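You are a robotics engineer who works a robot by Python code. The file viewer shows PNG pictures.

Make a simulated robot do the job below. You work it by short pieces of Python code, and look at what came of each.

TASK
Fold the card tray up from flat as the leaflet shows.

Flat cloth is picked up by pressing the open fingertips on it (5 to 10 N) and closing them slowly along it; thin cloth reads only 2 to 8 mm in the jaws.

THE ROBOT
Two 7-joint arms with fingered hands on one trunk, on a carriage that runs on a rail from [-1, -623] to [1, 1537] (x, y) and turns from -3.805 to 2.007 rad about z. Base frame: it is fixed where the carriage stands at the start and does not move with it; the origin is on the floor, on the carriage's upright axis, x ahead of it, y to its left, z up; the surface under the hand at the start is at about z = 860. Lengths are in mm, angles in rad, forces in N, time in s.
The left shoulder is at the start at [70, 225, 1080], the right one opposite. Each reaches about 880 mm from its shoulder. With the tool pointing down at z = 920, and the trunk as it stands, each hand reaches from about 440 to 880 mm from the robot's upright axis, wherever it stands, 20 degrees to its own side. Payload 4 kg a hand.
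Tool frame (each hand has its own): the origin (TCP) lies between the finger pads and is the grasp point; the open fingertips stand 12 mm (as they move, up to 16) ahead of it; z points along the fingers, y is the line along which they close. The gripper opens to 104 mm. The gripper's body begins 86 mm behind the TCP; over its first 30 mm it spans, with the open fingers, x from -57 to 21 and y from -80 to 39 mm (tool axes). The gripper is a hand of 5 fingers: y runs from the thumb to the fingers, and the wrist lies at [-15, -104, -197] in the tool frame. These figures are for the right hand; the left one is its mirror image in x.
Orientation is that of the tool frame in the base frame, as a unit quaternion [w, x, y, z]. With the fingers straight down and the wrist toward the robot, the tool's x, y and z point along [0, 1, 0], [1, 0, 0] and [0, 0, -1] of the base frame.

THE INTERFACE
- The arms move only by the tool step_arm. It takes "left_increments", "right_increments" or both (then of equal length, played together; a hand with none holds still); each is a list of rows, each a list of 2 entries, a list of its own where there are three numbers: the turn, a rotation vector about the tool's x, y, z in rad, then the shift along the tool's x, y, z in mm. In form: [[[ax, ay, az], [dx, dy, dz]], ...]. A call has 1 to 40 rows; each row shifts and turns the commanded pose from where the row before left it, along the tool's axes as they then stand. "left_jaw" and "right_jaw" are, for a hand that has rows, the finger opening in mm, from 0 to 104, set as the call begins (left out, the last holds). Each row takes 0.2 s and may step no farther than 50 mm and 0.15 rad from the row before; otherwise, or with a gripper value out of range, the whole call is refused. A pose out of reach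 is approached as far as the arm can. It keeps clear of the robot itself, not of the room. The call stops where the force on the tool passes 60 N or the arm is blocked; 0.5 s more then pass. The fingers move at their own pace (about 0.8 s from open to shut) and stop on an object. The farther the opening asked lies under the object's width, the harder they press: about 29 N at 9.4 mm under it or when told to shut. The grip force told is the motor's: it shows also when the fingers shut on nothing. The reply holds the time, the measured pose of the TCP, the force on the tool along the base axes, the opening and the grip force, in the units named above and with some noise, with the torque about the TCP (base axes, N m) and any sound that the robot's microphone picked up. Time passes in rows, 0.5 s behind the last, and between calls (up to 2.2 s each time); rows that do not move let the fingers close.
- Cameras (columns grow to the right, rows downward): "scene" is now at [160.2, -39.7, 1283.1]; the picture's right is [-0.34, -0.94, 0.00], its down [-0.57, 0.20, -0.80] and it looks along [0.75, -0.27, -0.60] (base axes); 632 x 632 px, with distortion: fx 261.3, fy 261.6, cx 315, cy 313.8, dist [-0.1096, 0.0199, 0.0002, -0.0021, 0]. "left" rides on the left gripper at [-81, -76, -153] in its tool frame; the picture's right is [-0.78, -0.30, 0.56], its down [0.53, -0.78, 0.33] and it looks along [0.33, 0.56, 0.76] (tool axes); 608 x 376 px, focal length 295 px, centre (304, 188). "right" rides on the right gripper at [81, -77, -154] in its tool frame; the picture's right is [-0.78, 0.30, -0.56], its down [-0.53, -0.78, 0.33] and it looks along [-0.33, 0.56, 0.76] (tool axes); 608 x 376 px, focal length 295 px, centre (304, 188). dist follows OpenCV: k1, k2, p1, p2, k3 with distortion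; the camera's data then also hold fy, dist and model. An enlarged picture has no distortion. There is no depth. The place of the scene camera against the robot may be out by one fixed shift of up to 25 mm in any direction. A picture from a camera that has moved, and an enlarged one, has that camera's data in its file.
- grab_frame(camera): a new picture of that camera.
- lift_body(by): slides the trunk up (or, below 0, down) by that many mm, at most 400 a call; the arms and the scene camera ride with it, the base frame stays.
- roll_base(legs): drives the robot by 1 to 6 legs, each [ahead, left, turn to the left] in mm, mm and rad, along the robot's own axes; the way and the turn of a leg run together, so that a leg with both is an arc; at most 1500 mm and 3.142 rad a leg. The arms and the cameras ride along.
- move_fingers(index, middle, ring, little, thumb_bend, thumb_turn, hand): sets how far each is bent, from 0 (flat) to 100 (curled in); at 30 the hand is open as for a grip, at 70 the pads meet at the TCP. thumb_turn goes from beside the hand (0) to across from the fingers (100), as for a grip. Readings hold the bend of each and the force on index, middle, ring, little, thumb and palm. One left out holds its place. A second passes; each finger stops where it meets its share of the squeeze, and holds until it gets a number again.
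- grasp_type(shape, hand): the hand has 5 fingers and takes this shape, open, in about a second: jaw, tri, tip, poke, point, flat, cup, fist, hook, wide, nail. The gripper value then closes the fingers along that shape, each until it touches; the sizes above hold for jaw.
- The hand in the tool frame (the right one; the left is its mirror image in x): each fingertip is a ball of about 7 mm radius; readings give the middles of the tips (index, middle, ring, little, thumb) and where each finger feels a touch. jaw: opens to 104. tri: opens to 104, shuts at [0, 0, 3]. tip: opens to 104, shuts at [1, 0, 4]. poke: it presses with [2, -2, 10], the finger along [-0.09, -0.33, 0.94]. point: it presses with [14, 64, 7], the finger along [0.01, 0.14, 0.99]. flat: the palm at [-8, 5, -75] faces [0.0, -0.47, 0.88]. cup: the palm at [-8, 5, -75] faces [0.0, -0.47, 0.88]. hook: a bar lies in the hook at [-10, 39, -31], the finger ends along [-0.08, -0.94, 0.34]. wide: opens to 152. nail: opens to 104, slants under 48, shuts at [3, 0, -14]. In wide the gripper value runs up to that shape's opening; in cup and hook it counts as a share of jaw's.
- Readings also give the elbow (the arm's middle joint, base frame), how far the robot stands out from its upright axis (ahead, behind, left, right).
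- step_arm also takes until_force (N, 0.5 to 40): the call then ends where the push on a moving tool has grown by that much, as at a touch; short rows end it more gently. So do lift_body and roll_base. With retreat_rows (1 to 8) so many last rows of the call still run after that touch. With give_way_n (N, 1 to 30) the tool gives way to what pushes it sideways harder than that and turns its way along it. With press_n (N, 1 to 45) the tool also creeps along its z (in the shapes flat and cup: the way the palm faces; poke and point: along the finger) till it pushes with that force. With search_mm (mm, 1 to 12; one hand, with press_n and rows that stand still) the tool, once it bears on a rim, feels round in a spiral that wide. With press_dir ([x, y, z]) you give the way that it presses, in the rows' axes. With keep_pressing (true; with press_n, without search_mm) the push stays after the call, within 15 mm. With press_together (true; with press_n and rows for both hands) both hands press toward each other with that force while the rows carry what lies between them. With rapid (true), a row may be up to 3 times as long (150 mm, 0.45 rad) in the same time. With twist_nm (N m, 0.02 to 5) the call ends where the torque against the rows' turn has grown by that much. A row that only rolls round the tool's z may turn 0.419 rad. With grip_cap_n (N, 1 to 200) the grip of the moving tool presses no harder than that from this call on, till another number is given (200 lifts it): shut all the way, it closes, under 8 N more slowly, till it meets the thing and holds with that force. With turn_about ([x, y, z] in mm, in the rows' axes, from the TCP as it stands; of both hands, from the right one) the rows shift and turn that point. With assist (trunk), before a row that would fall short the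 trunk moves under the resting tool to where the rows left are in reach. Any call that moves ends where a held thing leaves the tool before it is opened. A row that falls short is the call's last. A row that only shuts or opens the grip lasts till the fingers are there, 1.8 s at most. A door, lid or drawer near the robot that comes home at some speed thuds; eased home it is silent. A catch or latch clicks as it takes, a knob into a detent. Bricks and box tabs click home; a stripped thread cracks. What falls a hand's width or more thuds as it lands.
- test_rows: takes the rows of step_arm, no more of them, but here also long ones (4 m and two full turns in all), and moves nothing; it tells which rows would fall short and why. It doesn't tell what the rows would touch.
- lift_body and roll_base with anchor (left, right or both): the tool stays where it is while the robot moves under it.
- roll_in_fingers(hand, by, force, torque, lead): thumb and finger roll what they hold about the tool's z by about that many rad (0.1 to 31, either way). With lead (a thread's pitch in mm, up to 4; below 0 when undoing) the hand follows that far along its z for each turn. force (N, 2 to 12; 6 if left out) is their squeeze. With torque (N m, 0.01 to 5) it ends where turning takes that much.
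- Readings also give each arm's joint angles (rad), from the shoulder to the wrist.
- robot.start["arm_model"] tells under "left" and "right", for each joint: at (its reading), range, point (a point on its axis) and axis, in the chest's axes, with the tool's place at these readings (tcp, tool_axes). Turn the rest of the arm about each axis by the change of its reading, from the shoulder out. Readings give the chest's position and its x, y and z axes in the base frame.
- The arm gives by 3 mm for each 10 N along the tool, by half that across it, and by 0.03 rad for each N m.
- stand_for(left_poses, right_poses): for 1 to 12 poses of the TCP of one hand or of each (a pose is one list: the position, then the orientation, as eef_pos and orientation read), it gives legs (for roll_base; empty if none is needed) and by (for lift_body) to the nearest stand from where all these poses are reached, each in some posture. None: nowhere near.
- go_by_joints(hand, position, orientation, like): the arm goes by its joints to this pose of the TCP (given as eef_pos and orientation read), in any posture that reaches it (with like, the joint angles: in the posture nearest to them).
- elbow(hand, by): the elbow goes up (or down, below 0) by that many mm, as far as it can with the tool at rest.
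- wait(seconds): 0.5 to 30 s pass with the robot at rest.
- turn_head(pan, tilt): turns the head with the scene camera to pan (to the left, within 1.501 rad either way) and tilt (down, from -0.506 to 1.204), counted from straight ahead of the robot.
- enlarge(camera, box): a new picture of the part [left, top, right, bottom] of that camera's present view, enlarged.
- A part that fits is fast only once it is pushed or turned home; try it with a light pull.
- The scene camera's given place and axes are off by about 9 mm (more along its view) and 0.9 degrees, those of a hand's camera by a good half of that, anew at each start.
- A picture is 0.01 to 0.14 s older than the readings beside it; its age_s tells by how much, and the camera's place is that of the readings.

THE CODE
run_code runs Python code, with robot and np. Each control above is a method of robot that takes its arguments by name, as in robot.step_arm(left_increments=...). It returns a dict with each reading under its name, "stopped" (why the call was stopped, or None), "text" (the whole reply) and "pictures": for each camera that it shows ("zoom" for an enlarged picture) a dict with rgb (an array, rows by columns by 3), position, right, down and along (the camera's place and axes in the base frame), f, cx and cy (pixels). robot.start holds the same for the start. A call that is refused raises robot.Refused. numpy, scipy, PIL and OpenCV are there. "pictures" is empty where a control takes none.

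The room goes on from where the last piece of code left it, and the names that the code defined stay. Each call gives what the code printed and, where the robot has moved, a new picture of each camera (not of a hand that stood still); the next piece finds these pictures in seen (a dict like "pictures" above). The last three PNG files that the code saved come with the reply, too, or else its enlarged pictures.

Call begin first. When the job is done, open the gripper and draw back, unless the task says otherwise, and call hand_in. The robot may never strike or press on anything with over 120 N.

Request:
begin()

```text
The code runs in /workdir/runs/start0.
time: 0.0
left_eef_pos: [623.4, -10.5, 1124.1]
left_orientation: [-0.001, 0.707, 0.707, 0.001]
left_contact_force: [0.2, 0.8, 0.5]
left_moment: [0.0, 0.01, -0.03]
left_opening: 103.8
left_grip_force: 0.1
left_shape: jaw
left_bend: [30.0, 30.0, 30.0, 30.0, 30.0, 97.0]
left_finger forces: [0.0, 0.0, 0.0, 0.0, 0.0, 0.0]
left_fingertips: [[-5.0, 57.9, 2.9], [11.4, 59.2, 4.3], [28.3, 60.3, 0.3], [43.0, 57.5, -18.7], [-0.2, -58.9, 2.1]]
left_joint angles: [1.571, -0.03, -0.705, 1.26, 0.585, -1.99, 0.756]
left_elbow: [408.5, 200.3, 1095.6]
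right_eef_pos: [395.1, -455.0, 1140.7]
right_orientation: [0.0, 0.707, 0.707, 0.0]
right_contact_force: [-0.1, -0.1, -0.1]
right_moment: [-0.03, 0.0, -0.05]
right_opening: 103.6
right_grip_force: 0.0
right_shape: jaw
right_bend: [30.0, 30.0, 30.0, 30.0, 30.0, 97.0]
right_finger forces: [0.0, 0.1, 0.0, 0.0, 0.0, 0.1]
right_fingertips: [[5.3, 58.3, 2.5], [-10.3, 59.8, 4.3], [-27.8, 59.1, 0.1], [-42.6, 56.8, -18.6], [0.4, -59.6, 1.9]]
right_joint angles: [0.419, 2.56, -0.386, 1.895, -0.571, 0.866, 2.979]
right_elbow: [-29.6, -416.3, 1342.4]
trunk travel left (down, up): [-575.0, 365.0]
robot x, y, heading: [1.2, -5.7, -0.002]
stands out: [701.0, 228.0, 1757.0, 843.0]
chest position: [0.2, -0.9, 1080.0]
chest axes: [[1.0, 0.0, 0.0], [0.0, 1.0, 0.0], [0.0, 0.0, 1.0]]
head pan, tilt: [-0.346, 0.646]
at 0 s; pictures: scene, right, left
```

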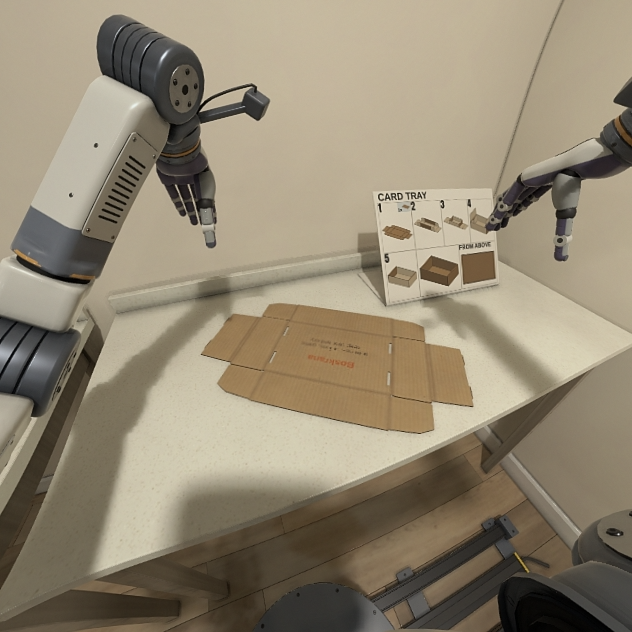

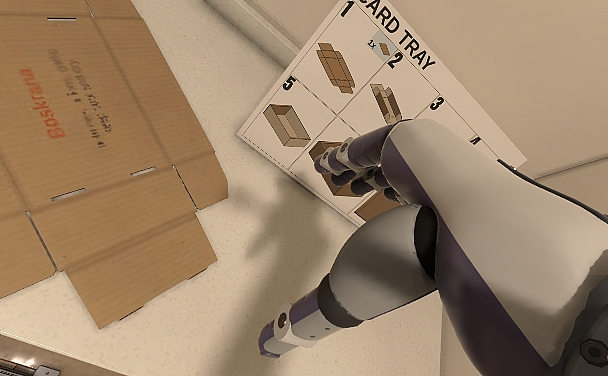

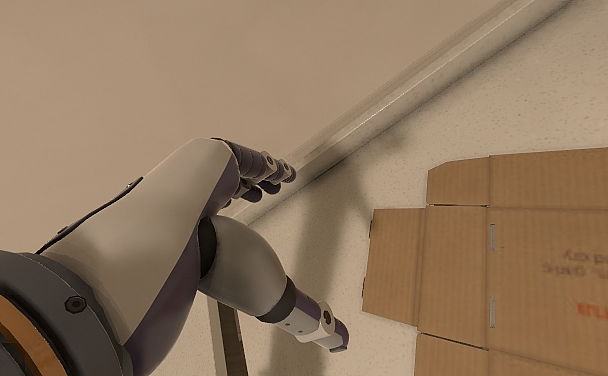

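```python
import PIL.Image as I
print(robot.start.keys())
r=robot.enlarge(camera='scene',box=[370,180,505,315])
I.fromarray(r['pictures']['zoom']['rgb']).save('a.png')
r=robot.enlarge(camera='scene',box=[190,230,490,530])
I.fromarray(r['pictures']['zoom']['rgb']).save('b.png')
r=robot.enlarge(camera='right',box=[230,0,530,230])
I.fromarray(r['pictures']['zoom']['rgb']).save('c.png')
print(r['text'])
print(robot.start['arm_model'])
print({k:{a:b for a,b in v.items() if a!='rgb'} for k,v in robot.start['pictures'].items()})
```

```text
dict_keys(['stopped', 'text', 'time', 'left_eef_pos', 'left_orientation', 'left_contact_force', 'left_moment', 'left_opening', 'left_grip_force', 'left_shape', 'left_bend', 'left_finger forces', 'left_fingertips', 'left_joint angles', 'left_elbow', 'right_eef_pos', 'right_orientation', 'right_contact_force', 'right_moment', 'right_opening', 'right_grip_force', 'right_shape', 'right_bend', 'right_finger forces', 'right_fingertips', 'right_joint angles', 'right_elbow', 'trunk travel left (down, up)', 'robot x, y, heading', 'stands out', 'chest position', 'chest axes', 'head pan, tilt', 'pictures', 'arm_model'])
1.63 times; it has an f, cx and cy of its own
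{'left': {'at': [1.5701, -0.02932, -0.70564, 1.261, 0.58434, -1.9895, 0.75555], 'range': [[-1.15192, 2.96706], [-0.40143, 2.56563], [-2.56563, 2.56563], [0.03491, 2.51327], [-2.86234, 2.86234], [-2.00713, 2.00713], [-3.00197, 3.00197]], 'point': [[70.0, 155.0, 0.0], [70.0, 225.0, 0.0], [171.9, 222.0, -0.1], [409.5, 202.1, 15.0], [458.0, 141.3, 84.5], [520.5, 5.1, 242.3], [553.6, 5.1, 198.3]], 'axis': [[0.0, -1.0, 0.0], [0.0007, 0.0, 1.0], [-0.9996, 0.0293, 0.0007], [-0.0228, -0.7609, -0.6484], [-0.2872, 0.6262, -0.7248], [-0.5472, -0.7283, -0.4124], [-0.6015, -0.0005, 0.7989]], 'slides': [False, False, False, False, False, False, False], 'tcp': [624.9, -9.9, 45.0], 'tool_axes': [[-0.0007, 1.0, 0.0], [1.0, 0.0007, -0.0004], [-0.0004, 0.0, -1.0]]}, 'right': {'at': [0.4187, 2.55987, -0.38589, 1.8949, -0.56985, 0.86568, 2.97893], 'range': [[-1.15192, 2.96706], [-0.40143, 2.56563], [-2.56563, 2.56563], [0.03491, 2.51327], [-2.86234, 2.86234], [-2.00713, 2.00713], [-3.00197, 3.00197]], 'point': [[70.0, -155.0, 0.0], [70.0, -225.0, 0.0], [35.3, -281.1, 77.9], [-26.9, -418.1, 263.3], [74.0, -443.1, 272.3], [289.5, -469.9, 258.1], [322.6, -469.9, 214.2]], 'axis': [[0.0, -1.0, 0.0], [-0.9136, 0.0, -0.4065], [-0.3397, -0.5494, 0.7634], [0.1369, 0.7741, 0.6181], [0.9902, -0.1232, -0.0651], [0.1292, 0.9868, 0.0977], [0.602, 0.0002, -0.7985]], 'slides': [False, False, False, False, False, False, False], 'tcp': [394.0, -454.9, 60.9], 'tool_axes': [[-0.0001, 1.0, 0.0002], [1.0, 0.0001, 0.0003], [0.0003, 0.0002, -1.0]]}}
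{'scene': {'position': array([ 160.2,  -39.7, 1283.1]), 'right': array([-0.3387, -0.9409,  0.    ]), 'down': array([-0.5657,  0.2036, -0.7991]), 'along': array([ 0.7518, -0.2707, -0.6013]), 'f': 261.3, 'cx': 315.0, 'cy': 313.8, 'fy': 261.6, 'dist': array([-0.1096,  0.0199,  0.0002, -0.0021,  0.    ]), 'model': 'radial', 'age_s': 0.039}, 'right': {'position': array([ 317.1, -371.9, 1295.3]), 'right': array([ 0.2951, -0.7768,  0.5564]), 'down': array([-0.7764, -0.5344, -0.3342]), 'along': array([ 0.5569, -0.3334, -0.7608]), 'f': 295.4, 'cx': 304.0, 'cy': 188.0, 'age_s': 0.036}, 'left': {'position': array([ 549.9,  -90.9, 1278.7]), 'right': array([-0.2959, -0.7769, -0.5557]), 'down': array([-0.7779,  0.5337, -0.332 ]), 'along': array([ 0.5545,  0.3341, -0.7622]), 'f': 295.4, 'cx': 304.0, 'cy': 188.0, 'age_s': 0.034}}
at 0 s; pictures: a.png, b.png, c.png
```

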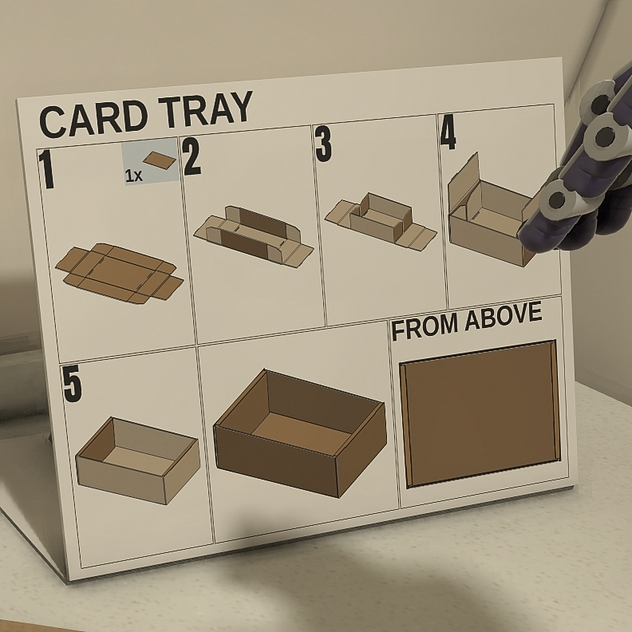

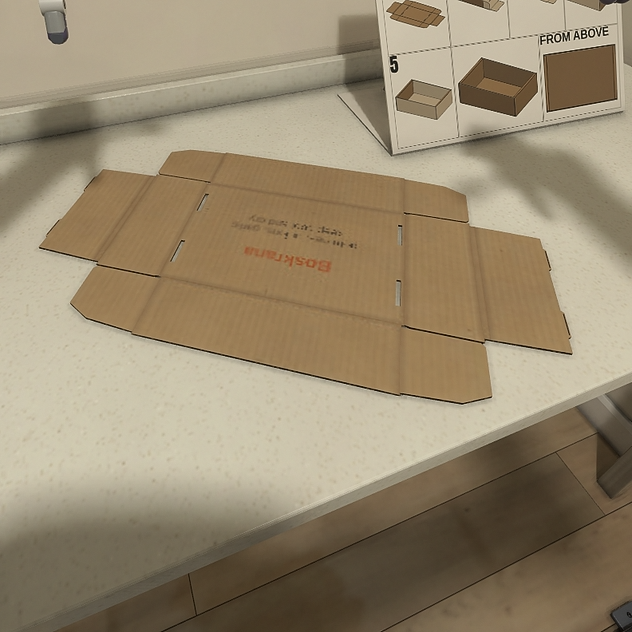

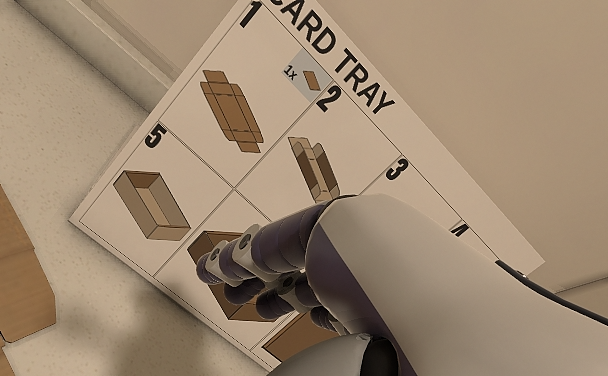

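```python
r=robot.enlarge(camera='scene',box=[405,200,470,265])
I.fromarray(r['pictures']['zoom']['rgb']).save('a.png')
r=robot.enlarge(camera='scene',box=[440,195,505,260])
I.fromarray(r['pictures']['zoom']['rgb']).save('b.png')
r=robot.enlarge(camera='scene',box=[375,225,455,305])
I.fromarray(r['pictures']['zoom']['rgb']).save('c.png')
```

```text
at 0 s; pictures: a.png, b.png, c.png
```

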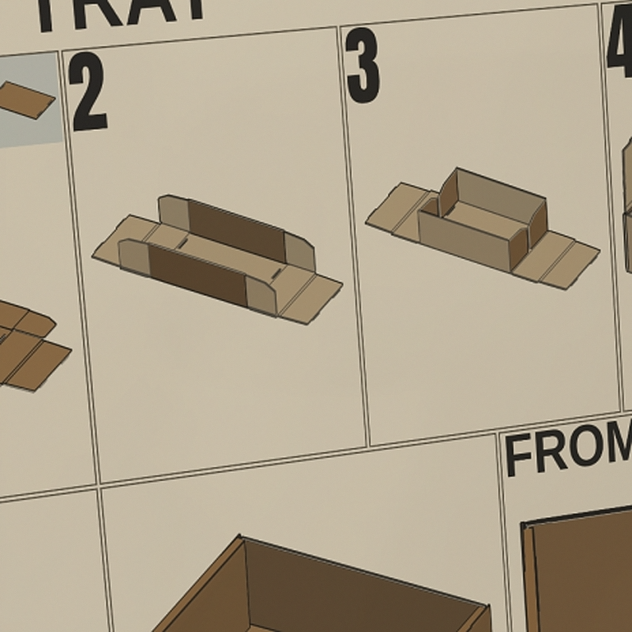

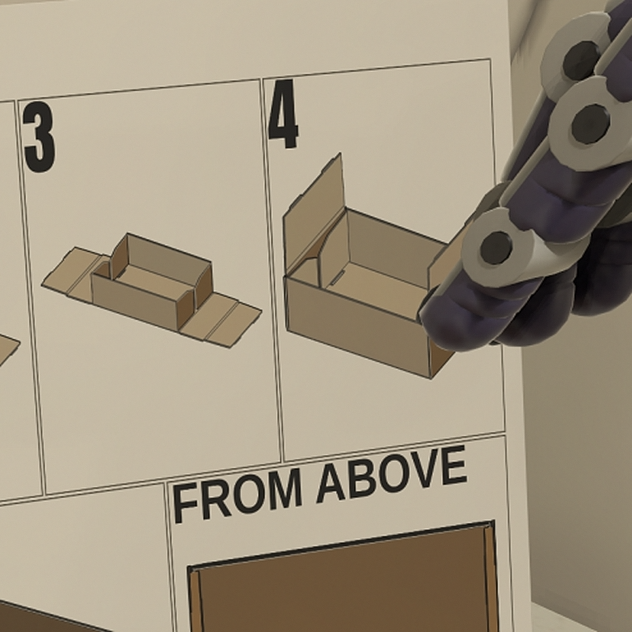

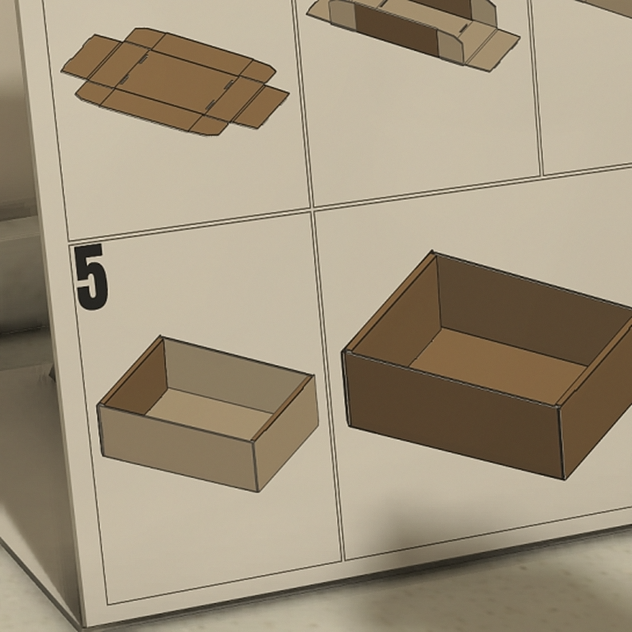

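```python
import cv2
from scipy.spatial.transform import Rotation as Rot
from PIL import ImageDraw
def proj(c,P):
    P=np.asarray(P,float); d=P-np.array(c['position'])
    z=d@np.array(c['along']); x=d@np.array(c['right'])/z; y=d@np.array(c['down'])/z
    if c.get('dist') is not None:
        k1,k2,p1,p2,k3=c['dist']; r2=x*x+y*y; k=1+k1*r2+k2*r2*r2+k3*r2**3
        x,y=x*k+2*p1*x*y+p2*(r2+2*x*x), y*k+p1*(r2+2*y*y)+2*p2*x*y
    u=c['f']*x+c['cx']; v=c.get('fy',c['f'])*y+c['cy']
    u=np.where(z>0,u,-1e4)
    return np.stack([u,v],-1)
def ray(c,u,v):
    x=(u-c['cx'])/c['f']; y=(v-c['cy'])/c.get('fy',c['f'])
    if c.get('dist') is not None:
        p=cv2.undistortPointsIter(np.array([[[x,y]]],float),np.eye(3),np.array(c['dist']),None,None,(3,50,1e-8))[0,0]; x,y=p
    d=np.array(c['along'])+x*np.array(c['right'])+y*np.array(c['down'])
    return np.array(c['position']),d/np.linalg.norm(d)
def bp(c,u,v,z=860):
    o,d=ray(c,u,v); return o+d*(z-o[2])/d[2]
def tri(*obs):
    A=np.zeros((3,3));b=np.zeros(3)
    for c,u,v in obs:
        o,d=ray(c,u,v);M=np.eye(3)-np.outer(d,d);A+=M;b+=M@o
    p=np.linalg.solve(A,b)
    return p,[float(np.linalg.norm(np.cross(p-ray(c,u,v)[0],ray(c,u,v)[1]))) for c,u,v in obs]
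def ortho(c,xr=(300,800),yr=(-450,150),z=860,s=1.6,name=None,grid=50):
    # up = +x, left=+y
    H=int((xr[1]-xr[0])*s);W=int((yr[1]-yr[0])*s)
    X=xr[1]-np.arange(H)[:,None]/s+np.zeros((1,W)); Y=yr[1]-np.arange(W)[None,:]/s+np.zeros((H,1))
    uv=proj(c,np.stack([X,Y,np.full_like(X,z)],-1)).astype(np.float32)
    im=I.fromarray(cv2.remap(c['rgb'],uv[...,0],uv[...,1],cv2.INTER_CUBIC))
    d=ImageDraw.Draw(im)
    if grid:
        for x in range(int(np.ceil(xr[0]/grid)*grid),int(xr[1]),grid):
            d.text((2,(xr[1]-x)*s-5),str(x),fill=(0,0,255))
            for y in range(int(np.ceil(yr[0]/grid)*grid),int(yr[1]),grid):
                u=(yr[1]-y)*s;v=(xr[1]-x)*s
                d.line([u-3,v,u+3,v],fill=(0,0,255));d.line([u,v-3,u,v+3],fill=(0,0,255))
        for y in range(int(np.ceil(yr[0]/grid)*grid),int(yr[1]),grid):
            d.text(((yr[1]-y)*s-10,2),str(y),fill=(0,0,255))
    if name: im.save(name)
    return im
P0=robot.start['pictures']
r=robot.enlarge(camera='scene',box=[190,230,490,530]); Z0=r['pictures']['zoom']
ortho(Z0,name='a.png');ortho(P0['left'],name='b.png');ortho(P0['right'],name='c.png')
```

```text
at 0 s; pictures: a.png, b.png, c.png
```

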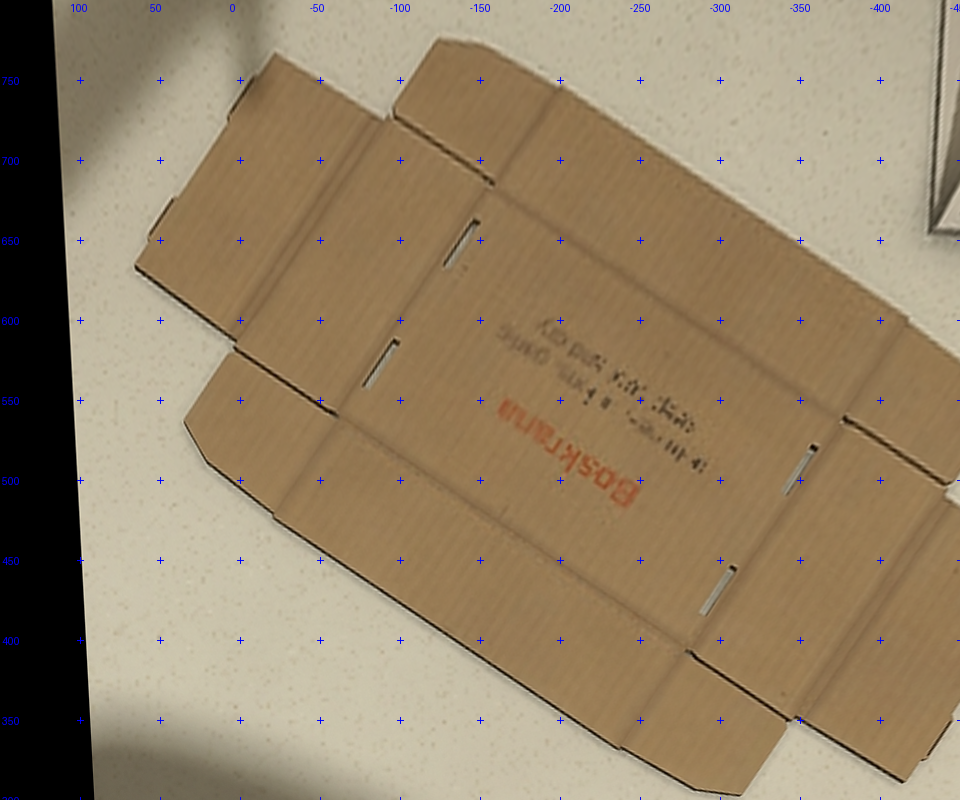

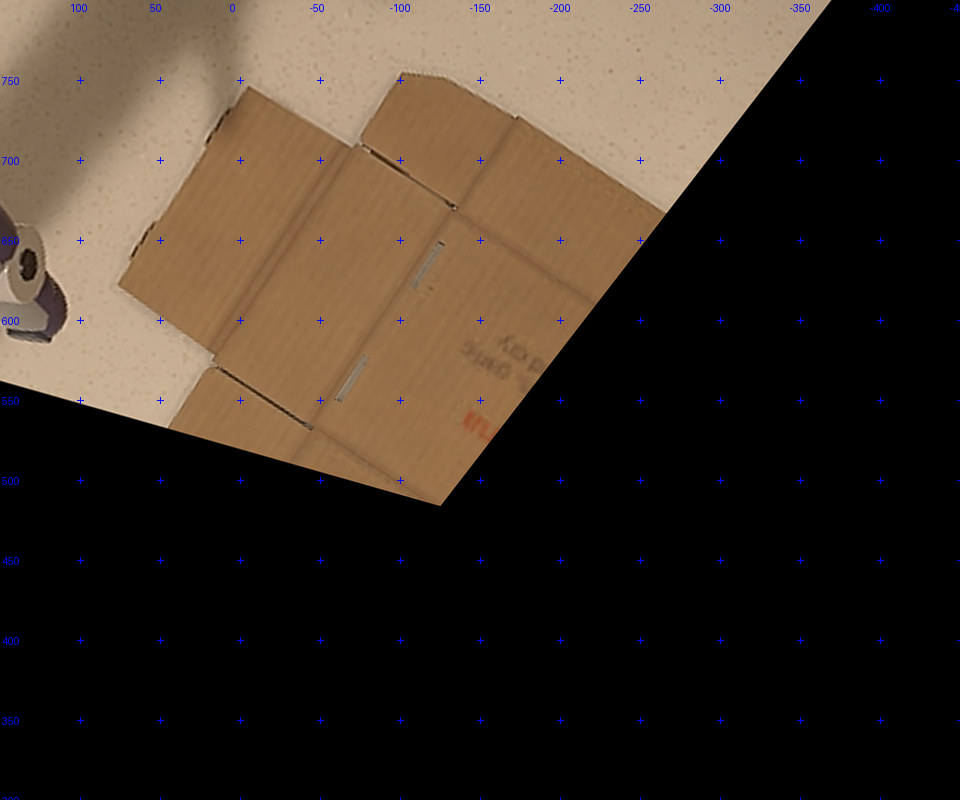

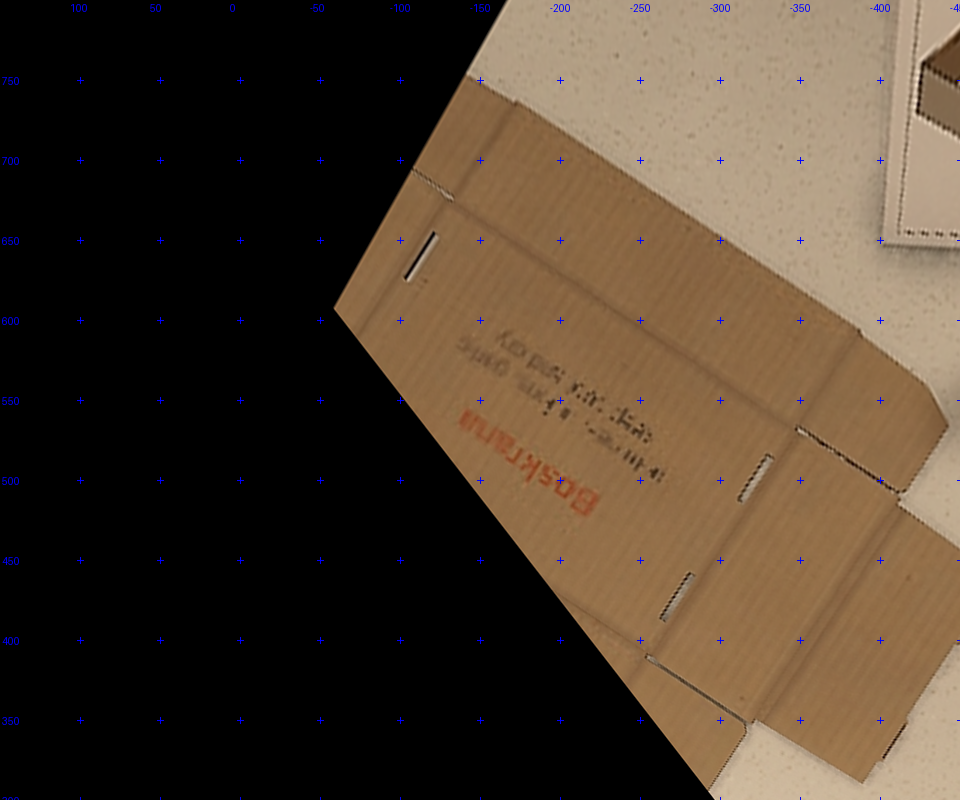

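```python
ortho(P0['scene'],xr=(100,1000),yr=(-900,500),s=0.75,name='a.png',grid=100)
r=robot.enlarge(camera='scene',box=[195,320,295,420])
I.fromarray(r['pictures']['zoom']['rgb']).save('b.png')
r=robot.enlarge(camera='scene',box=[380,340,480,440])
I.fromarray(r['pictures']['zoom']['rgb']).save('c.png')
```

```text
at 0 s; pictures: a.png, b.png, c.png
```

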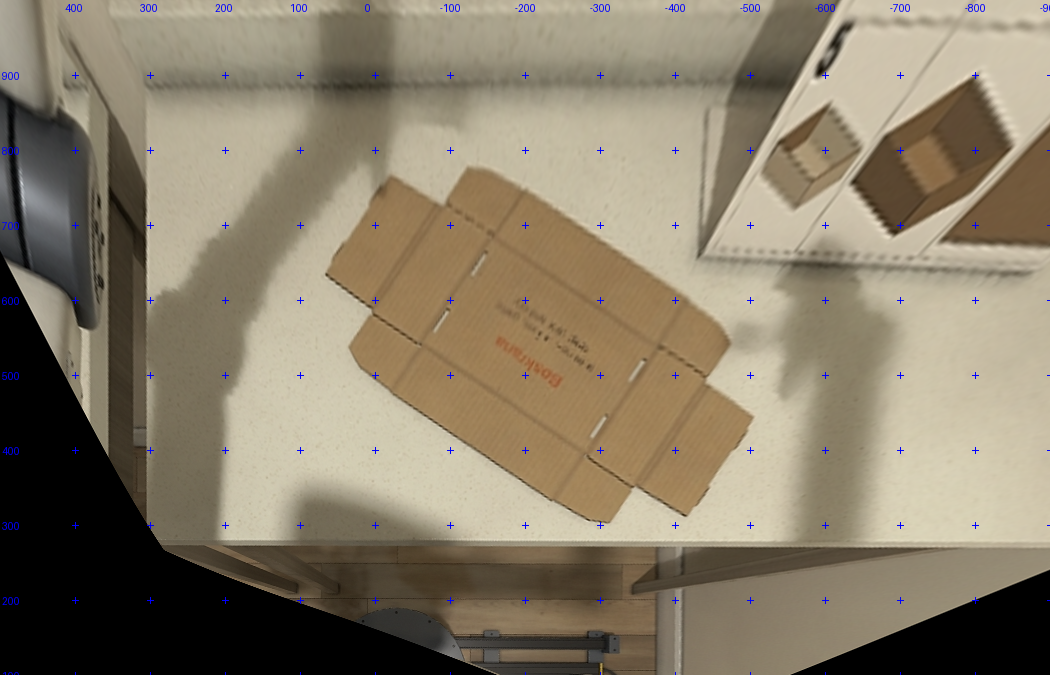

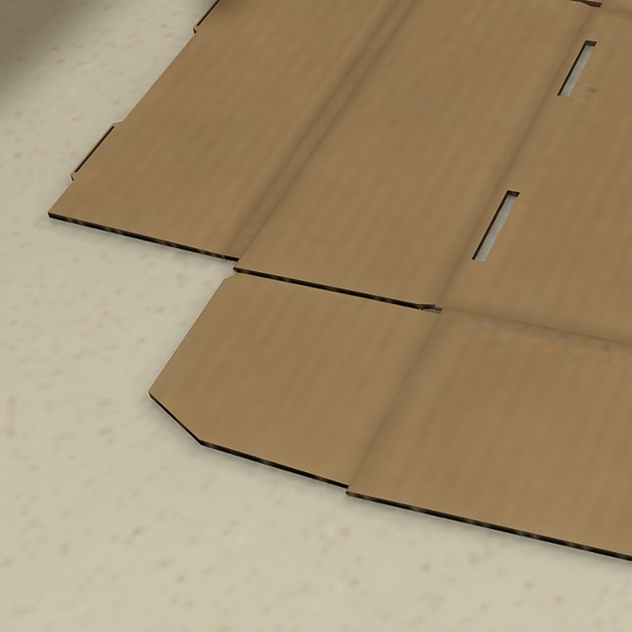

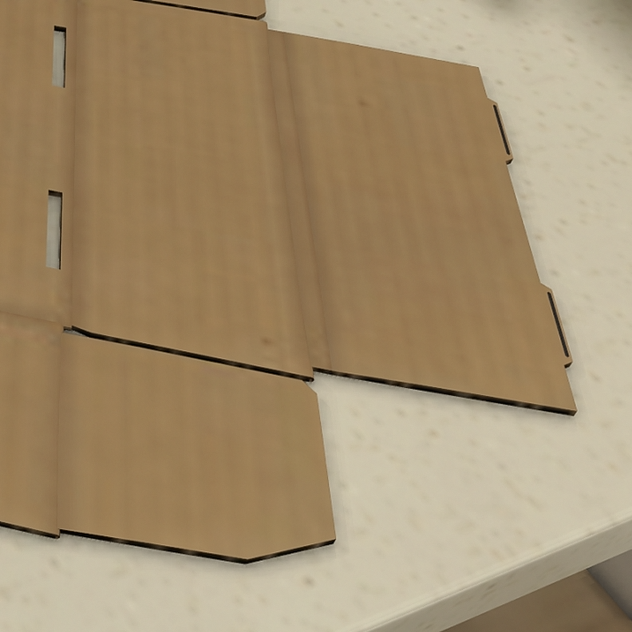

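```python
r=robot.turn_head(pan=1.2,tilt=0.5); I.fromarray(robot.grab_frame(camera='scene')['pictures']['scene']['rgb']).save('a.png')
r=robot.turn_head(pan=-1.45,tilt=0.5); I.fromarray(robot.grab_frame(camera='scene')['pictures']['scene']['rgb']).save('b.png')
r=robot.turn_head(pan=-0.346,tilt=0.646)
print(r['text']); print(r['pictures'].keys())
```

```text
time: 6.5
left_eef_pos: [623.4, -10.5, 1124.1]
left_orientation: [-0.001, 0.707, 0.707, 0.001]
left_contact_force: [0.7, -0.7, 0.5]
left_moment: [-0.01, -0.04, 0.01]
left_opening: 103.8
left_grip_force: 0.0
left_shape: jaw
left_bend: [30.0, 30.0, 30.0, 30.0, 30.0, 97.0]
left_finger forces: [0.1, 0.0, 0.0, 0.1, 0.0, 0.0]
left_fingertips: [[-5.0, 57.9, 2.9], [11.4, 59.2, 4.3], [28.3, 60.3, 0.3], [43.0, 57.5, -18.7], [-0.2, -58.9, 2.1]]
left_joint angles: [1.571, -0.03, -0.705, 1.26, 0.585, -1.99, 0.756]
left_elbow: [408.5, 200.3, 1095.6]
right_eef_pos: [395.1, -455.0, 1140.7]
right_orientation: [0.0, 0.707, 0.707, 0.0]
right_contact_force: [-0.5, -0.9, 0.6]
right_moment: [0.01, -0.02, -0.05]
right_opening: 103.6
right_grip_force: 0.1
right_shape: jaw
right_bend: [30.0, 30.0, 30.0, 30.0, 30.0, 97.0]
right_finger forces: [0.1, 0.0, 0.1, 0.1, 0.0, 0.1]
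right_fingertips: [[5.3, 58.3, 2.5], [-10.3, 59.8, 4.3], [-27.8, 59.1, 0.1], [-42.6, 56.8, -18.6], [0.4, -59.6, 1.9]]
right_joint angles: [0.419, 2.56, -0.386, 1.895, -0.571, 0.866, 2.979]
right_elbow: [-29.6, -416.3, 1342.4]
trunk travel left (down, up): [-575.0, 365.0]
robot x, y, heading: [1.2, -5.7, -0.002]
stands out: [701.0, 228.0, 1757.0, 843.0]
chest position: [0.2, -0.9, 1080.0]
chest axes: [[1.0, 0.0, 0.0], [0.0, 1.0, 0.0], [0.0, 0.0, 1.0]]
head pan, tilt: [-0.347, 0.644]
dict_keys([])
at 7 s; pictures: scene, a.png, b.png
```

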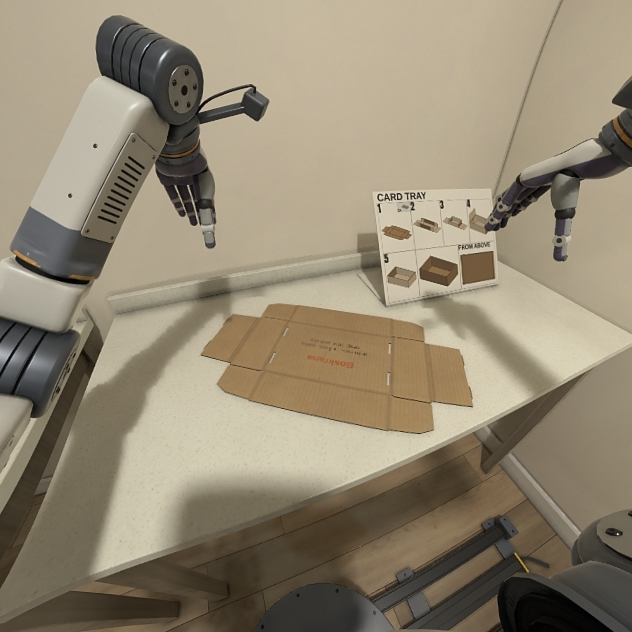

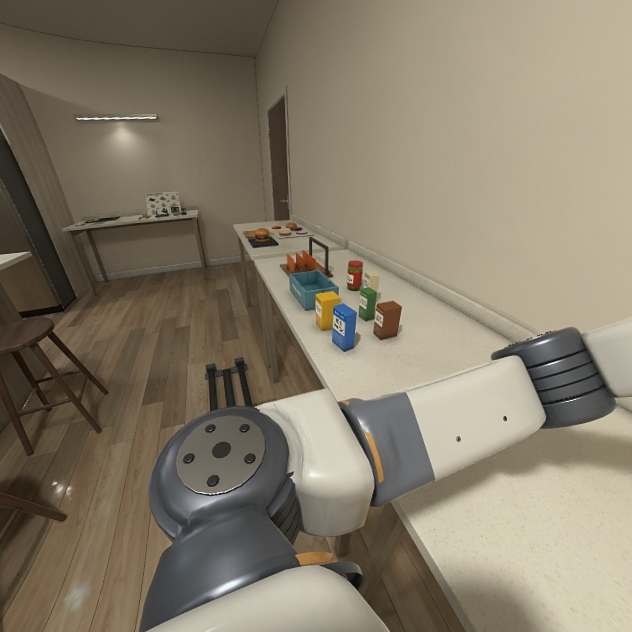

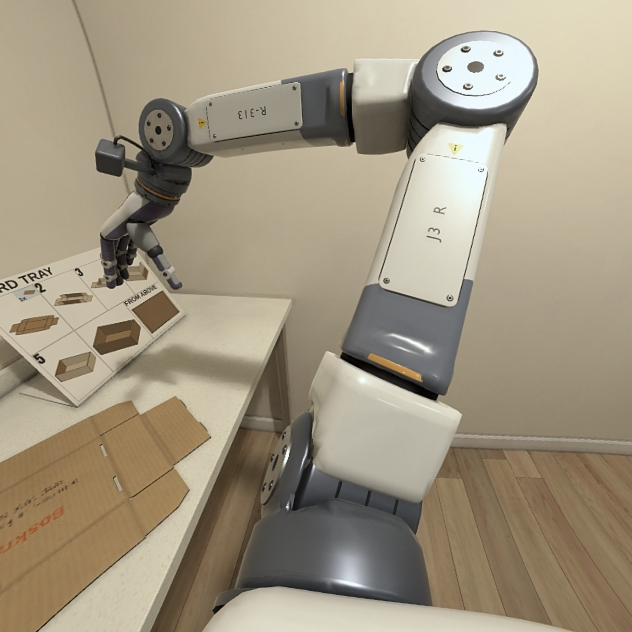

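```python
S={}
def upd(r):
    global S
    for k,v in r.items():
        if k not in('pictures',): S[k]=v
    return r
def short(r=None,h=('left','right')):
    r=r or S
    if isinstance(h,str):h=(h,)
    if r.get('stopped'): print('STOPPED',r['stopped'])
    for a in h:
        print(a,'pos',r[a+'_eef_pos'],'q',r[a+'_orientation'],'F',r[a+'_contact_force'],'open',r[a+'_opening'],'ff',r[a+'_finger forces'])
r=upd(robot.roll_base(legs=[[0,166,0],[0,0,-0.595]]))
r=upd(robot.turn_head(pan=0,tilt=0.75))
print(r['text'])
```

```text
time: 11.0
left_eef_pos: [511.7, -193.6, 1123.8]
left_orientation: [0.0, 0.883, 0.469, 0.0]
left_contact_force: [0.2, -0.6, -0.9]
left_moment: [-0.02, -0.01, 0.0]
left_opening: 103.8
left_grip_force: 0.0
left_shape: jaw
left_bend: [30.0, 30.0, 30.0, 30.0, 30.0, 97.0]
left_finger forces: [0.1, 0.0, 0.0, 0.0, 0.1, 0.0]
left_fingertips: [[-5.0, 57.9, 2.9], [11.4, 59.2, 4.3], [28.3, 60.3, 0.3], [43.0, 57.5, -18.7], [-0.2, -58.9, 2.1]]
left_joint angles: [1.571, -0.03, -0.705, 1.26, 0.585, -1.99, 0.756]
left_elbow: [453.7, 105.3, 1094.8]
right_eef_pos: [71.9, -433.8, 1139.8]
right_orientation: [-0.001, 0.883, 0.47, 0.0]
right_contact_force: [0.5, -0.3, -0.6]
right_moment: [0.0, -0.01, 0.0]
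right_opening: 103.6
right_grip_force: 0.1
right_shape: jaw
right_bend: [30.0, 30.0, 30.0, 30.0, 30.0, 97.0]
right_finger forces: [0.0, 0.0, 0.1, 0.1, 0.0, 0.0]
right_fingertips: [[5.3, 58.3, 2.5], [-10.3, 59.8, 4.3], [-27.8, 59.1, 0.1], [-42.6, 56.8, -18.6], [0.4, -59.6, 1.9]]
right_joint angles: [0.419, 2.56, -0.386, 1.895, -0.571, 0.866, 2.979]
right_elbow: [-256.3, -165.3, 1343.7]
trunk travel left (down, up): [-575.0, 365.0]
robot x, y, heading: [0.7, 164.2, -0.593]
stands out: [701.0, 995.0, 1391.0, 906.0]
chest position: [0.3, 164.6, 1079.5]
chest axes: [[0.8285, -0.5599, 0.0], [0.5599, 0.8285, 0.0], [0.0, 0.0, 1.0]]
head pan, tilt: [0.0, 0.75]
at 11 s; pictures: scene, right, left
```

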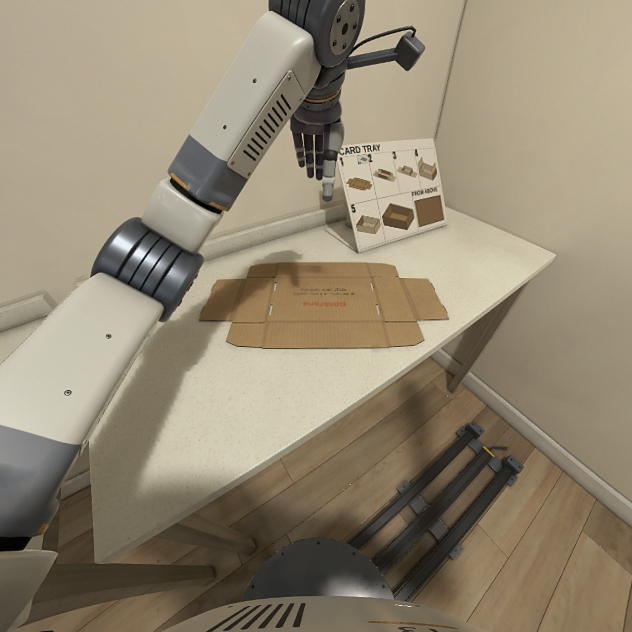

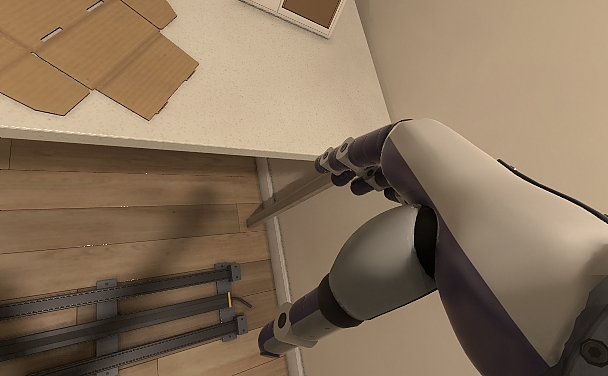

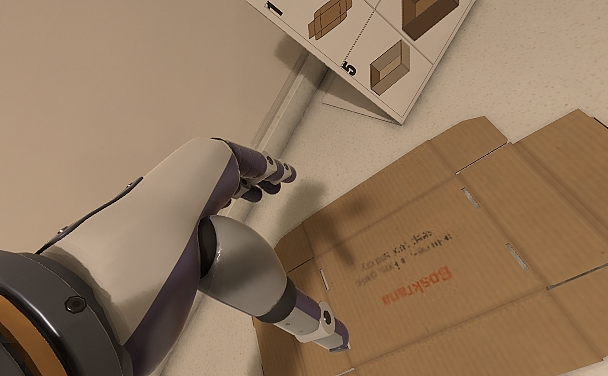

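```python
from scipy.optimize import least_squares
HD=-0.593
RW=Rot.from_rotvec([0,0,HD]).as_matrix(); OW=np.array([530,-193,860.])
def toW(p): return (np.asarray(p,float)-OW)@RW
def toB(p): return np.asarray(p,float)@RW.T+OW
def q2R(q): return Rot.from_quat([q[1],q[2],q[3],q[0]]).as_matrix()
def R2q(R):
    q=Rot.from_matrix(R).as_quat(); return [float(q[3]),float(q[0]),float(q[1]),float(q[2])]
def pose(h): return toW(S[h+'_eef_pos']), RW.T@q2R(S[h+'_orientation'])
def camW(c):
    d=dict(c); d['position']=toW(c['position'])
    for k in('right','down','along'): d[k]=np.array(c[k])@RW
    return d
RD=np.array([[0,1,0],[1,0,0],[0,0,-1.]]).T
def rx(a):return Rot.from_rotvec([np.radians(a),0,0]).as_matrix()
def ry(a):return Rot.from_rotvec([0,np.radians(a),0]).as_matrix()
def rz(a):return Rot.from_rotvec([0,0,np.radians(a)]).as_matrix()
def ori(yaw=0,pitch=0,roll=0):
    # yaw: heading of tool y (deg, left +); pitch>0: fingers point toward tool y heading ; roll>0: fingers point to the left of heading
    return rz(yaw)@rx(roll)@ry(-pitch)@RD
AM=robot.start['arm_model']
def fk(h,q,full=False):
    m=AM[h];R=np.eye(3);t=np.zeros(3);pts=[]
    for i in range(7):
        p=np.array(m['point'][i]);a=np.array(m['axis'][i]);a=a/np.linalg.norm(a)
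        pts.append(R@p+t)
        Ri=Rot.from_rotvec(a*(q[i]-m['at'][i])).as_matrix()
        t=R@(p-Ri@p)+t;R=R@Ri
    P=R@np.array(m['tcp'])+t; RR=R@np.array(m['tool_axes']).T
    return (P,RR,np.array(pts)) if full else (P,RR)
def chest(dz=0):
    return toW(S['chest position'])+[0,0,dz], RW.T@np.array(S['chest axes']).T
def ik(h,p,R,q0=None,dz=0,n=12,ch=None):
    c,Rc=ch if ch else chest(dz); pc=Rc.T@(np.array(p)-c); RR=Rc.T@R
    rg=np.array(AM[h]['range']);mid=rg.mean(1);hw=(rg[:,1]-rg[:,0])/2
    def res(q,w):
        P,Q=fk(h,q); return np.r_[(P-pc)/100,Rot.from_matrix(Q.T@RR).as_rotvec(),w*((q-mid)/hw)**3]
    out=[]
    rs=np.random.RandomState(0)
    for k in range(n if q0 is None else 1):
        x0=np.clip(q0,rg[:,0]+1e-3,rg[:,1]-1e-3) if q0 is not None else mid+hw*rs.uniform(-.7,.7,7)
        s=least_squares(res,x0,bounds=(rg[:,0],rg[:,1]),args=(0.03,),max_nfev=80)
        e=np.linalg.norm(s.fun[:6])
        if e<0.02 and not any(np.abs(s.x-o[1]).max()<0.2 for o in out):
            pts=fk(h,s.x,True)[2]
            out.append((float(np.min(hw-np.abs(s.x-mid))),s.x,Rc@pts[3]+c))
    out.sort(key=lambda o:-o[0]); return out
for h in('left','right'):
    P,Q=fk(h,S[h+'_joint angles']);c,Rc=chest();print(Rc@P+c,pose(h)[0])
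print(chest())
np.set_printoptions(precision=2,suppress=True,linewidth=150)
for dz in(0,150,300):
  for yaw in (0,45,90):
    print(dz,yaw)
    for o in ik('right',[0,-100,30],ori(yaw),dz=dz): print('   ',round(o[0],2),o[1],o[2])
```

```text
[-14.44458399 -10.42520299 264.89215598] [-14.84029102 -10.72454019 263.8       ]
[-245.86989724 -455.07933294  280.39971534] [-245.31620426 -455.69749827  279.8       ]
(array([-6.39108423e+02,  5.22632967e-01,  2.19500000e+02]), array([[ 0.99994929,  0.00129874,  0.        ],
       [-0.00129874,  0.99994929,  0.        ],
       [ 0.        ,  0.        ,  1.        ]]))
0 0
    0.81 [ 1.73  0.55 -1.76  1.65 -2.06  1.19 -1.91] [-272.47 -385.87  261.97]
    0.69 [ 1.56  0.56 -1.53  1.65  0.98 -1.31  1.15] [-271.05 -388.79  217.04]
    0.44 [ 1.21  0.47 -1.05  1.65  0.72 -1.56  0.93] [-275.21 -364.46  120.14]
0 45
    0.89 [ 1.38  0.62 -1.26  1.51  1.36 -1.12  0.07] [-286.43 -407.56  170.2 ]
    0.74 [ 1.21  0.56 -0.99  1.51  1.21 -1.27  0.02] [-287.15 -390.3   125.39]
    0.02 [ 2.17  0.37 -2.55  1.51 -0.58  0.37  2.77] [-295.33 -336.35  387.98]
    0.0 [ 0.98  0.34 -0.55  1.51 -2.23  1.55  3.  ] [-290.99 -327.7    52.64]
0 90
    0.77 [ 1.58  0.49 -1.56  1.09 -1.02  1.24  2.08] [-260.67 -368.33  222.23]
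    0.61 [ 1.4   0.46 -1.2   1.09  1.84 -1.39 -0.99] [-260.33 -360.13  173.82]
150 0
    0.78 [ 1.12  0.51 -1.35  1.56  0.61 -1.23  1.11] [-292.64 -374.34  239.26]
    0.65 [ 0.86  0.41 -0.96  1.56  0.42 -1.36  0.87] [-320.38 -345.38  171.04]
    0.51 [ 1.44  0.51 -1.8   1.56 -2.35  1.04 -1.79] [-266.79 -374.03  323.92]
150 45
    0.96 [ 1.02  0.55 -1.13  1.42  1.13 -0.97 -0.05] [-310.43 -388.67  221.2 ]
    0.16 [ 0.72  0.3  -0.53  1.42 -2.36  1.3   2.84] [-340.98 -314.54  133.44]
    0.0 [ 1.53  0.57 -1.94  1.42 -1.65  0.54 -3.  ] [-274.34 -393.41  349.04]
150 90
    0.84 [ 1.28  0.43 -1.45  0.98 -1.18  1.13  1.93] [-265.82 -350.21  279.81]
    0.73 [ 1.13  0.39 -1.11  0.98  1.67 -1.27 -1.18] [-275.85 -339.09  240.25]
    0.0 [ 1.04 -0.4   0.86  0.96  2.86  1.85  1.32] [-288.42 -106.07  217.83]
    0.0 [ 1.64 -0.4   2.29  0.97 -1.47 -1.39 -2.2 ] [-250.25 -105.93  377.47]
300 0
    0.75 [ 0.76  0.35 -1.13  1.24  0.3  -0.99  0.97] [-338.88 -324.68  289.65]
    0.68 [ 0.63  0.27 -0.88  1.24  0.19 -1.03  0.8 ] [-362.94 -301.95  259.91]
    0.29 [ 1.17  0.38 -1.85  1.24 -2.57  0.82 -1.7 ] [-274.46 -333.65  388.71]
    0.0 [ 0.42 -0.4   0.25  1.25  2.77  0.95  3.  ] [-424.07  -96.55  239.33]
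300 45
    0.79 [ 0.79  0.39 -1.03  1.09  1.05 -0.76 -0.32] [-335.19 -338.14  299.86]
    0.73 [ 0.7   0.33 -0.82  1.09  0.94 -0.85 -0.4 ] [-349.17 -320.55  278.08]
    0.33 [ 0.64  0.27 -0.68  1.09 -2.29  0.91  2.67] [-358.39 -304.2   264.29]
300 90
    0.4 [ 0.98  0.14 -0.92  0.43  1.53 -1.18 -1.6 ] [-281.13 -255.25  340.75]
    0.4 [ 1.05  0.17 -1.32  0.43 -1.22  1.1   1.53] [-272.73 -263.85  356.9 ]
    0.18 [ 1.17 -0.23  1.91  0.42  2.01  1.27  1.09] [-262.36 -167.44  383.64]
at 11 s; pictures: none, as the robot has not moved
```

```python
def gj(h,p,R,like=None):
    kw={} if like is None else {'like':[float(x) for x in like]}
    r=upd(robot.go_by_joints(hand=h,position=[float(x) for x in toB(p)],orientation=R2q(RW@R),**kw)); CMD.pop(h,None); return r
CMD={}
def mkrows(p0,R0,p1,R1,n):
    rv=Rot.from_matrix(R0.T@R1).as_rotvec()/n; rows=[];R=R0
    for i in range(n):
        rows.append([[float(x) for x in rv],[float(x) for x in R.T@((p1-p0)/n)]]); R=R@Rot.from_rotvec(rv).as_matrix()
    return rows
def mv(L=None,R=None,step=30,astep=0.12,hold=0,test=False,usecmd=False,**kw):
    # L,R: list of (p,R) waypoints (or a single tuple); None in p or R keeps it
    W={}
    for h,w in(('left',L),('right',R)):
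        if w is not None: W[h]=[w] if isinstance(w,tuple) else list(w)
    n=max(len(w) for w in W.values())
    cur={h:(CMD[h] if usecmd and h in CMD else pose(h)) for h in W}; rows={h:[] for h in W}
    for i in range(n):
        tg={}
        for h in W:
            p,Q=W[h][min(i,len(W[h])-1)]
            tg[h]=(cur[h][0] if p is None else np.array(p,float),cur[h][1] if Q is None else Q)
        k=max(max(1,int(np.ceil(np.linalg.norm(tg[h][0]-cur[h][0])/step)),int(np.ceil(Rot.from_matrix(cur[h][1].T@tg[h][1]).magnitude()/astep))) for h in W)
        for h in W: rows[h]+=mkrows(*cur[h],*tg[h],k); cur[h]=tg[h]
    for h in W: rows[h]+=[[[0,0,0],[0,0,0]]]*hold
    N=len(next(iter(rows.values())))
    if test:
        r=robot.test_rows(**{h+'_increments':rows[h][:40] for h in W}); print(r['text']); return r
    for a in range(0,N,40):
        r=upd(robot.step_arm(**{h+'_increments':rows[h][a:a+40] for h in W},**kw))
        if r['stopped']: print('STOPPED:',r['stopped']); 
        if r['stopped']: 
            for h in W: CMD.pop(h,None)
            return r
    for h in W: CMD[h]=cur[h]
    return r
def tips(h):
    p,R=pose(h); return p+np.array(S[h+'_fingertips'])@R.T
def st(hs=('left','right')):
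    if isinstance(hs,str):hs=(hs,)
    for h in hs:
        p,R=pose(h)
        print(h,'p',np.round(p,1).tolist(),'y',np.round(R[:,1],2).tolist(),'z',np.round(R[:,2],2).tolist(),'F',np.round(np.array(S[h+'_contact_force'])@RW,1).tolist(),'ff',S[h+'_finger forces'],'open',S[h+'_opening'],'q',np.round(S[h+'_joint angles'],2).tolist())
r=upd(robot.lift_body(by=150))
o=ik('right',[-60,-170,250],ori(0),q0=[1.12,0.51,-1.35,1.56,0.61,-1.23,1.11]);print(o)
r=gj('right',[-60,-170,250],ori(0),o[0][1]);print(r['stopped'])
o=ik('left',[-60,170,250],ori(0),q0=[1.12,0.51,-1.35,1.56,0.61,-1.23,1.11]);print(o)
r=gj('left',[-60,170,250],ori(0),o[0][1]);print(r['stopped'])
st()
```

```text
[(0.6033793367129696, array([ 1.76,  0.82, -1.56,  1.91,  1.16, -1.37,  1.13]), array([-327.02, -459.38,  414.07]))]
None
[(0.6011040872015188, array([ 1.76,  0.82, -1.56,  1.91,  1.16, -1.37,  1.14]), array([-325.57,  460.41,  414.87]))]
None
left p [-61.1, 170.2, 250.5] y [1.0, -0.0, -0.0] z [-0.0, 0.0, -1.0] F [0.3, 0.2, -0.1] ff [0.1, 0.1, 0.0, 0.1, 0.1, 0.1] open 103.6 q [1.71, 0.82, -1.5, 1.91, 1.15, -1.41, 1.11]
right p [-59.5, -170.6, 250.0] y [1.0, -0.0, 0.0] z [0.0, 0.0, -1.0] F [-0.2, 0.7, -0.8] ff [0.0, 0.0, 0.0, 0.0, 0.0, 0.1] open 103.5 q [1.72, 0.82, -1.5, 1.91, 1.14, -1.4, 1.12]
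at 20 s; pictures: scene, right, left
```

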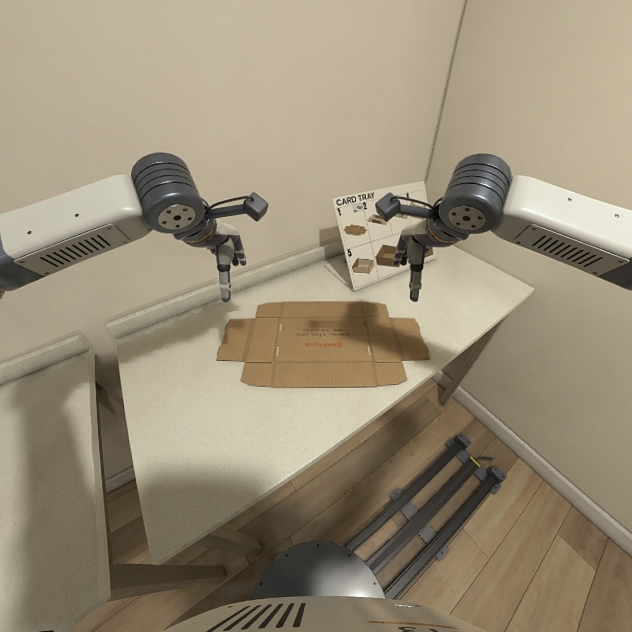

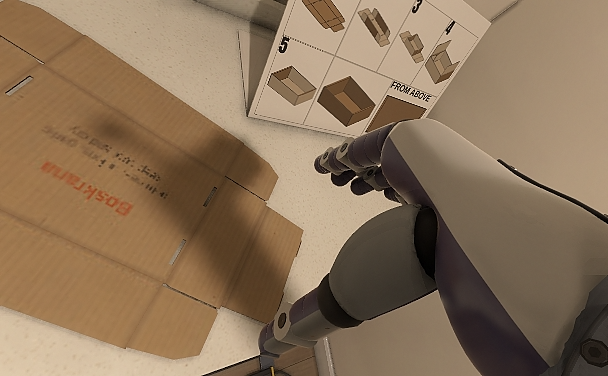

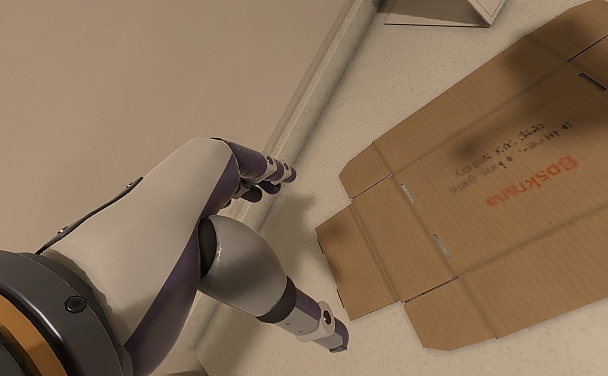

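```python
VIEWS=[]
def grab(cam,box=None):
    if box is None: r=robot.grab_frame(camera=cam); c=r['pictures'][cam]
    else: r=robot.enlarge(camera=cam,box=[int(b) for b in box]); c=r['pictures']['zoom']
    c=camW(c);c['name']=cam; return c
VIEWS+= [grab('scene',[200,225,450,475]),grab('left'),grab('right')]
for (pl,yl),(pr,yr) in [(([-20,130,130],-30),([-20,-130,130],30)),(([-100,220,120],-10),([-100,-220,120],10)),(([0,260,140],-60),([0,-260,140],60)),(([30,230,130],25),([-30,-230,130],-25))]:
    r=mv(L=(pl,ori(yl)),R=(pr,ori(yr)),hold=2); st()
    VIEWS+=[grab('left'),grab('right')]
print(r['pictures'].keys())
im=I.new('RGB',(1216,376*4))
for i,v in enumerate(VIEWS[3:]): im.paste(I.fromarray(v['rgb']),(608*(i%2),376*(i//2)))
im.save('a.png')
```

```text
left p [-18.9, 129.5, 129.6] y [0.87, -0.5, 0.0] z [0.0, -0.0, -1.0] F [0.6, -0.1, -0.8] ff [0.0, 0.1, 0.0, 0.0, 0.0, 0.0] open 103.6 q [1.48, 0.75, -1.56, 1.69, 1.19, -0.95, 0.52]
right p [-22.0, -129.5, 130.4] y [0.87, 0.5, -0.0] z [-0.0, 0.0, -1.0] F [0.1, 0.6, 0.1] ff [0.0, 0.1, 0.1, 0.1, 0.1, 0.0] open 103.5 q [1.49, 0.75, -1.57, 1.69, 1.2, -0.95, 0.52]
left p [-99.7, 219.6, 121.8] y [0.99, -0.17, -0.0] z [-0.0, -0.0, -1.0] F [0.7, -0.1, -0.2] ff [0.0, 0.0, 0.1, 0.0, 0.1, 0.1] open 103.6 q [1.44, 1.06, -1.57, 2.06, 0.94, -1.1, 0.98]
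right p [-98.6, -219.8, 119.7] y [0.99, 0.17, 0.0] z [0.0, -0.0, -1.0] F [0.7, -0.1, 0.7] ff [0.0, 0.0, 0.1, 0.0, 0.0, 0.0] open 103.5 q [1.44, 1.06, -1.58, 2.06, 0.93, -1.09, 0.99]
left p [0.7, 260.1, 138.3] y [0.5, -0.87, -0.0] z [-0.0, 0.0, -1.0] F [-0.2, 0.2, -0.7] ff [0.0, 0.1, 0.0, 0.1, 0.0, 0.0] open 103.6 q [1.43, 0.87, -1.44, 1.31, 1.89, -1.06, -0.73]
right p [-1.9, -260.2, 139.5] y [0.5, 0.87, -0.0] z [-0.0, -0.0, -1.0] F [0.5, 0.1, 0.4] ff [0.1, 0.0, 0.1, 0.0, 0.0, 0.0] open 103.5 q [1.45, 0.87, -1.47, 1.31, 1.91, -1.05, -0.74]
left p [30.0, 228.9, 131.1] y [0.9, 0.43, 0.0] z [0.0, -0.0, -1.0] F [-0.2, 0.6, 0.6] ff [0.0, 0.0, 0.0, 0.0, 0.0, 0.0] open 103.6 q [1.57, 0.69, -1.67, 1.55, 0.93, -1.33, 1.42]
right p [-28.8, -229.0, 130.9] y [0.91, -0.43, 0.0] z [0.0, 0.0, -1.0] F [1.0, -0.8, 0.2] ff [0.1, 0.0, 0.1, 0.0, 0.0, 0.0] open 103.5 q [1.57, 0.8, -1.67, 1.8, 0.9, -1.41, 1.52]
dict_keys([])
at 29 s; pictures: scene, right, left, a.png
```

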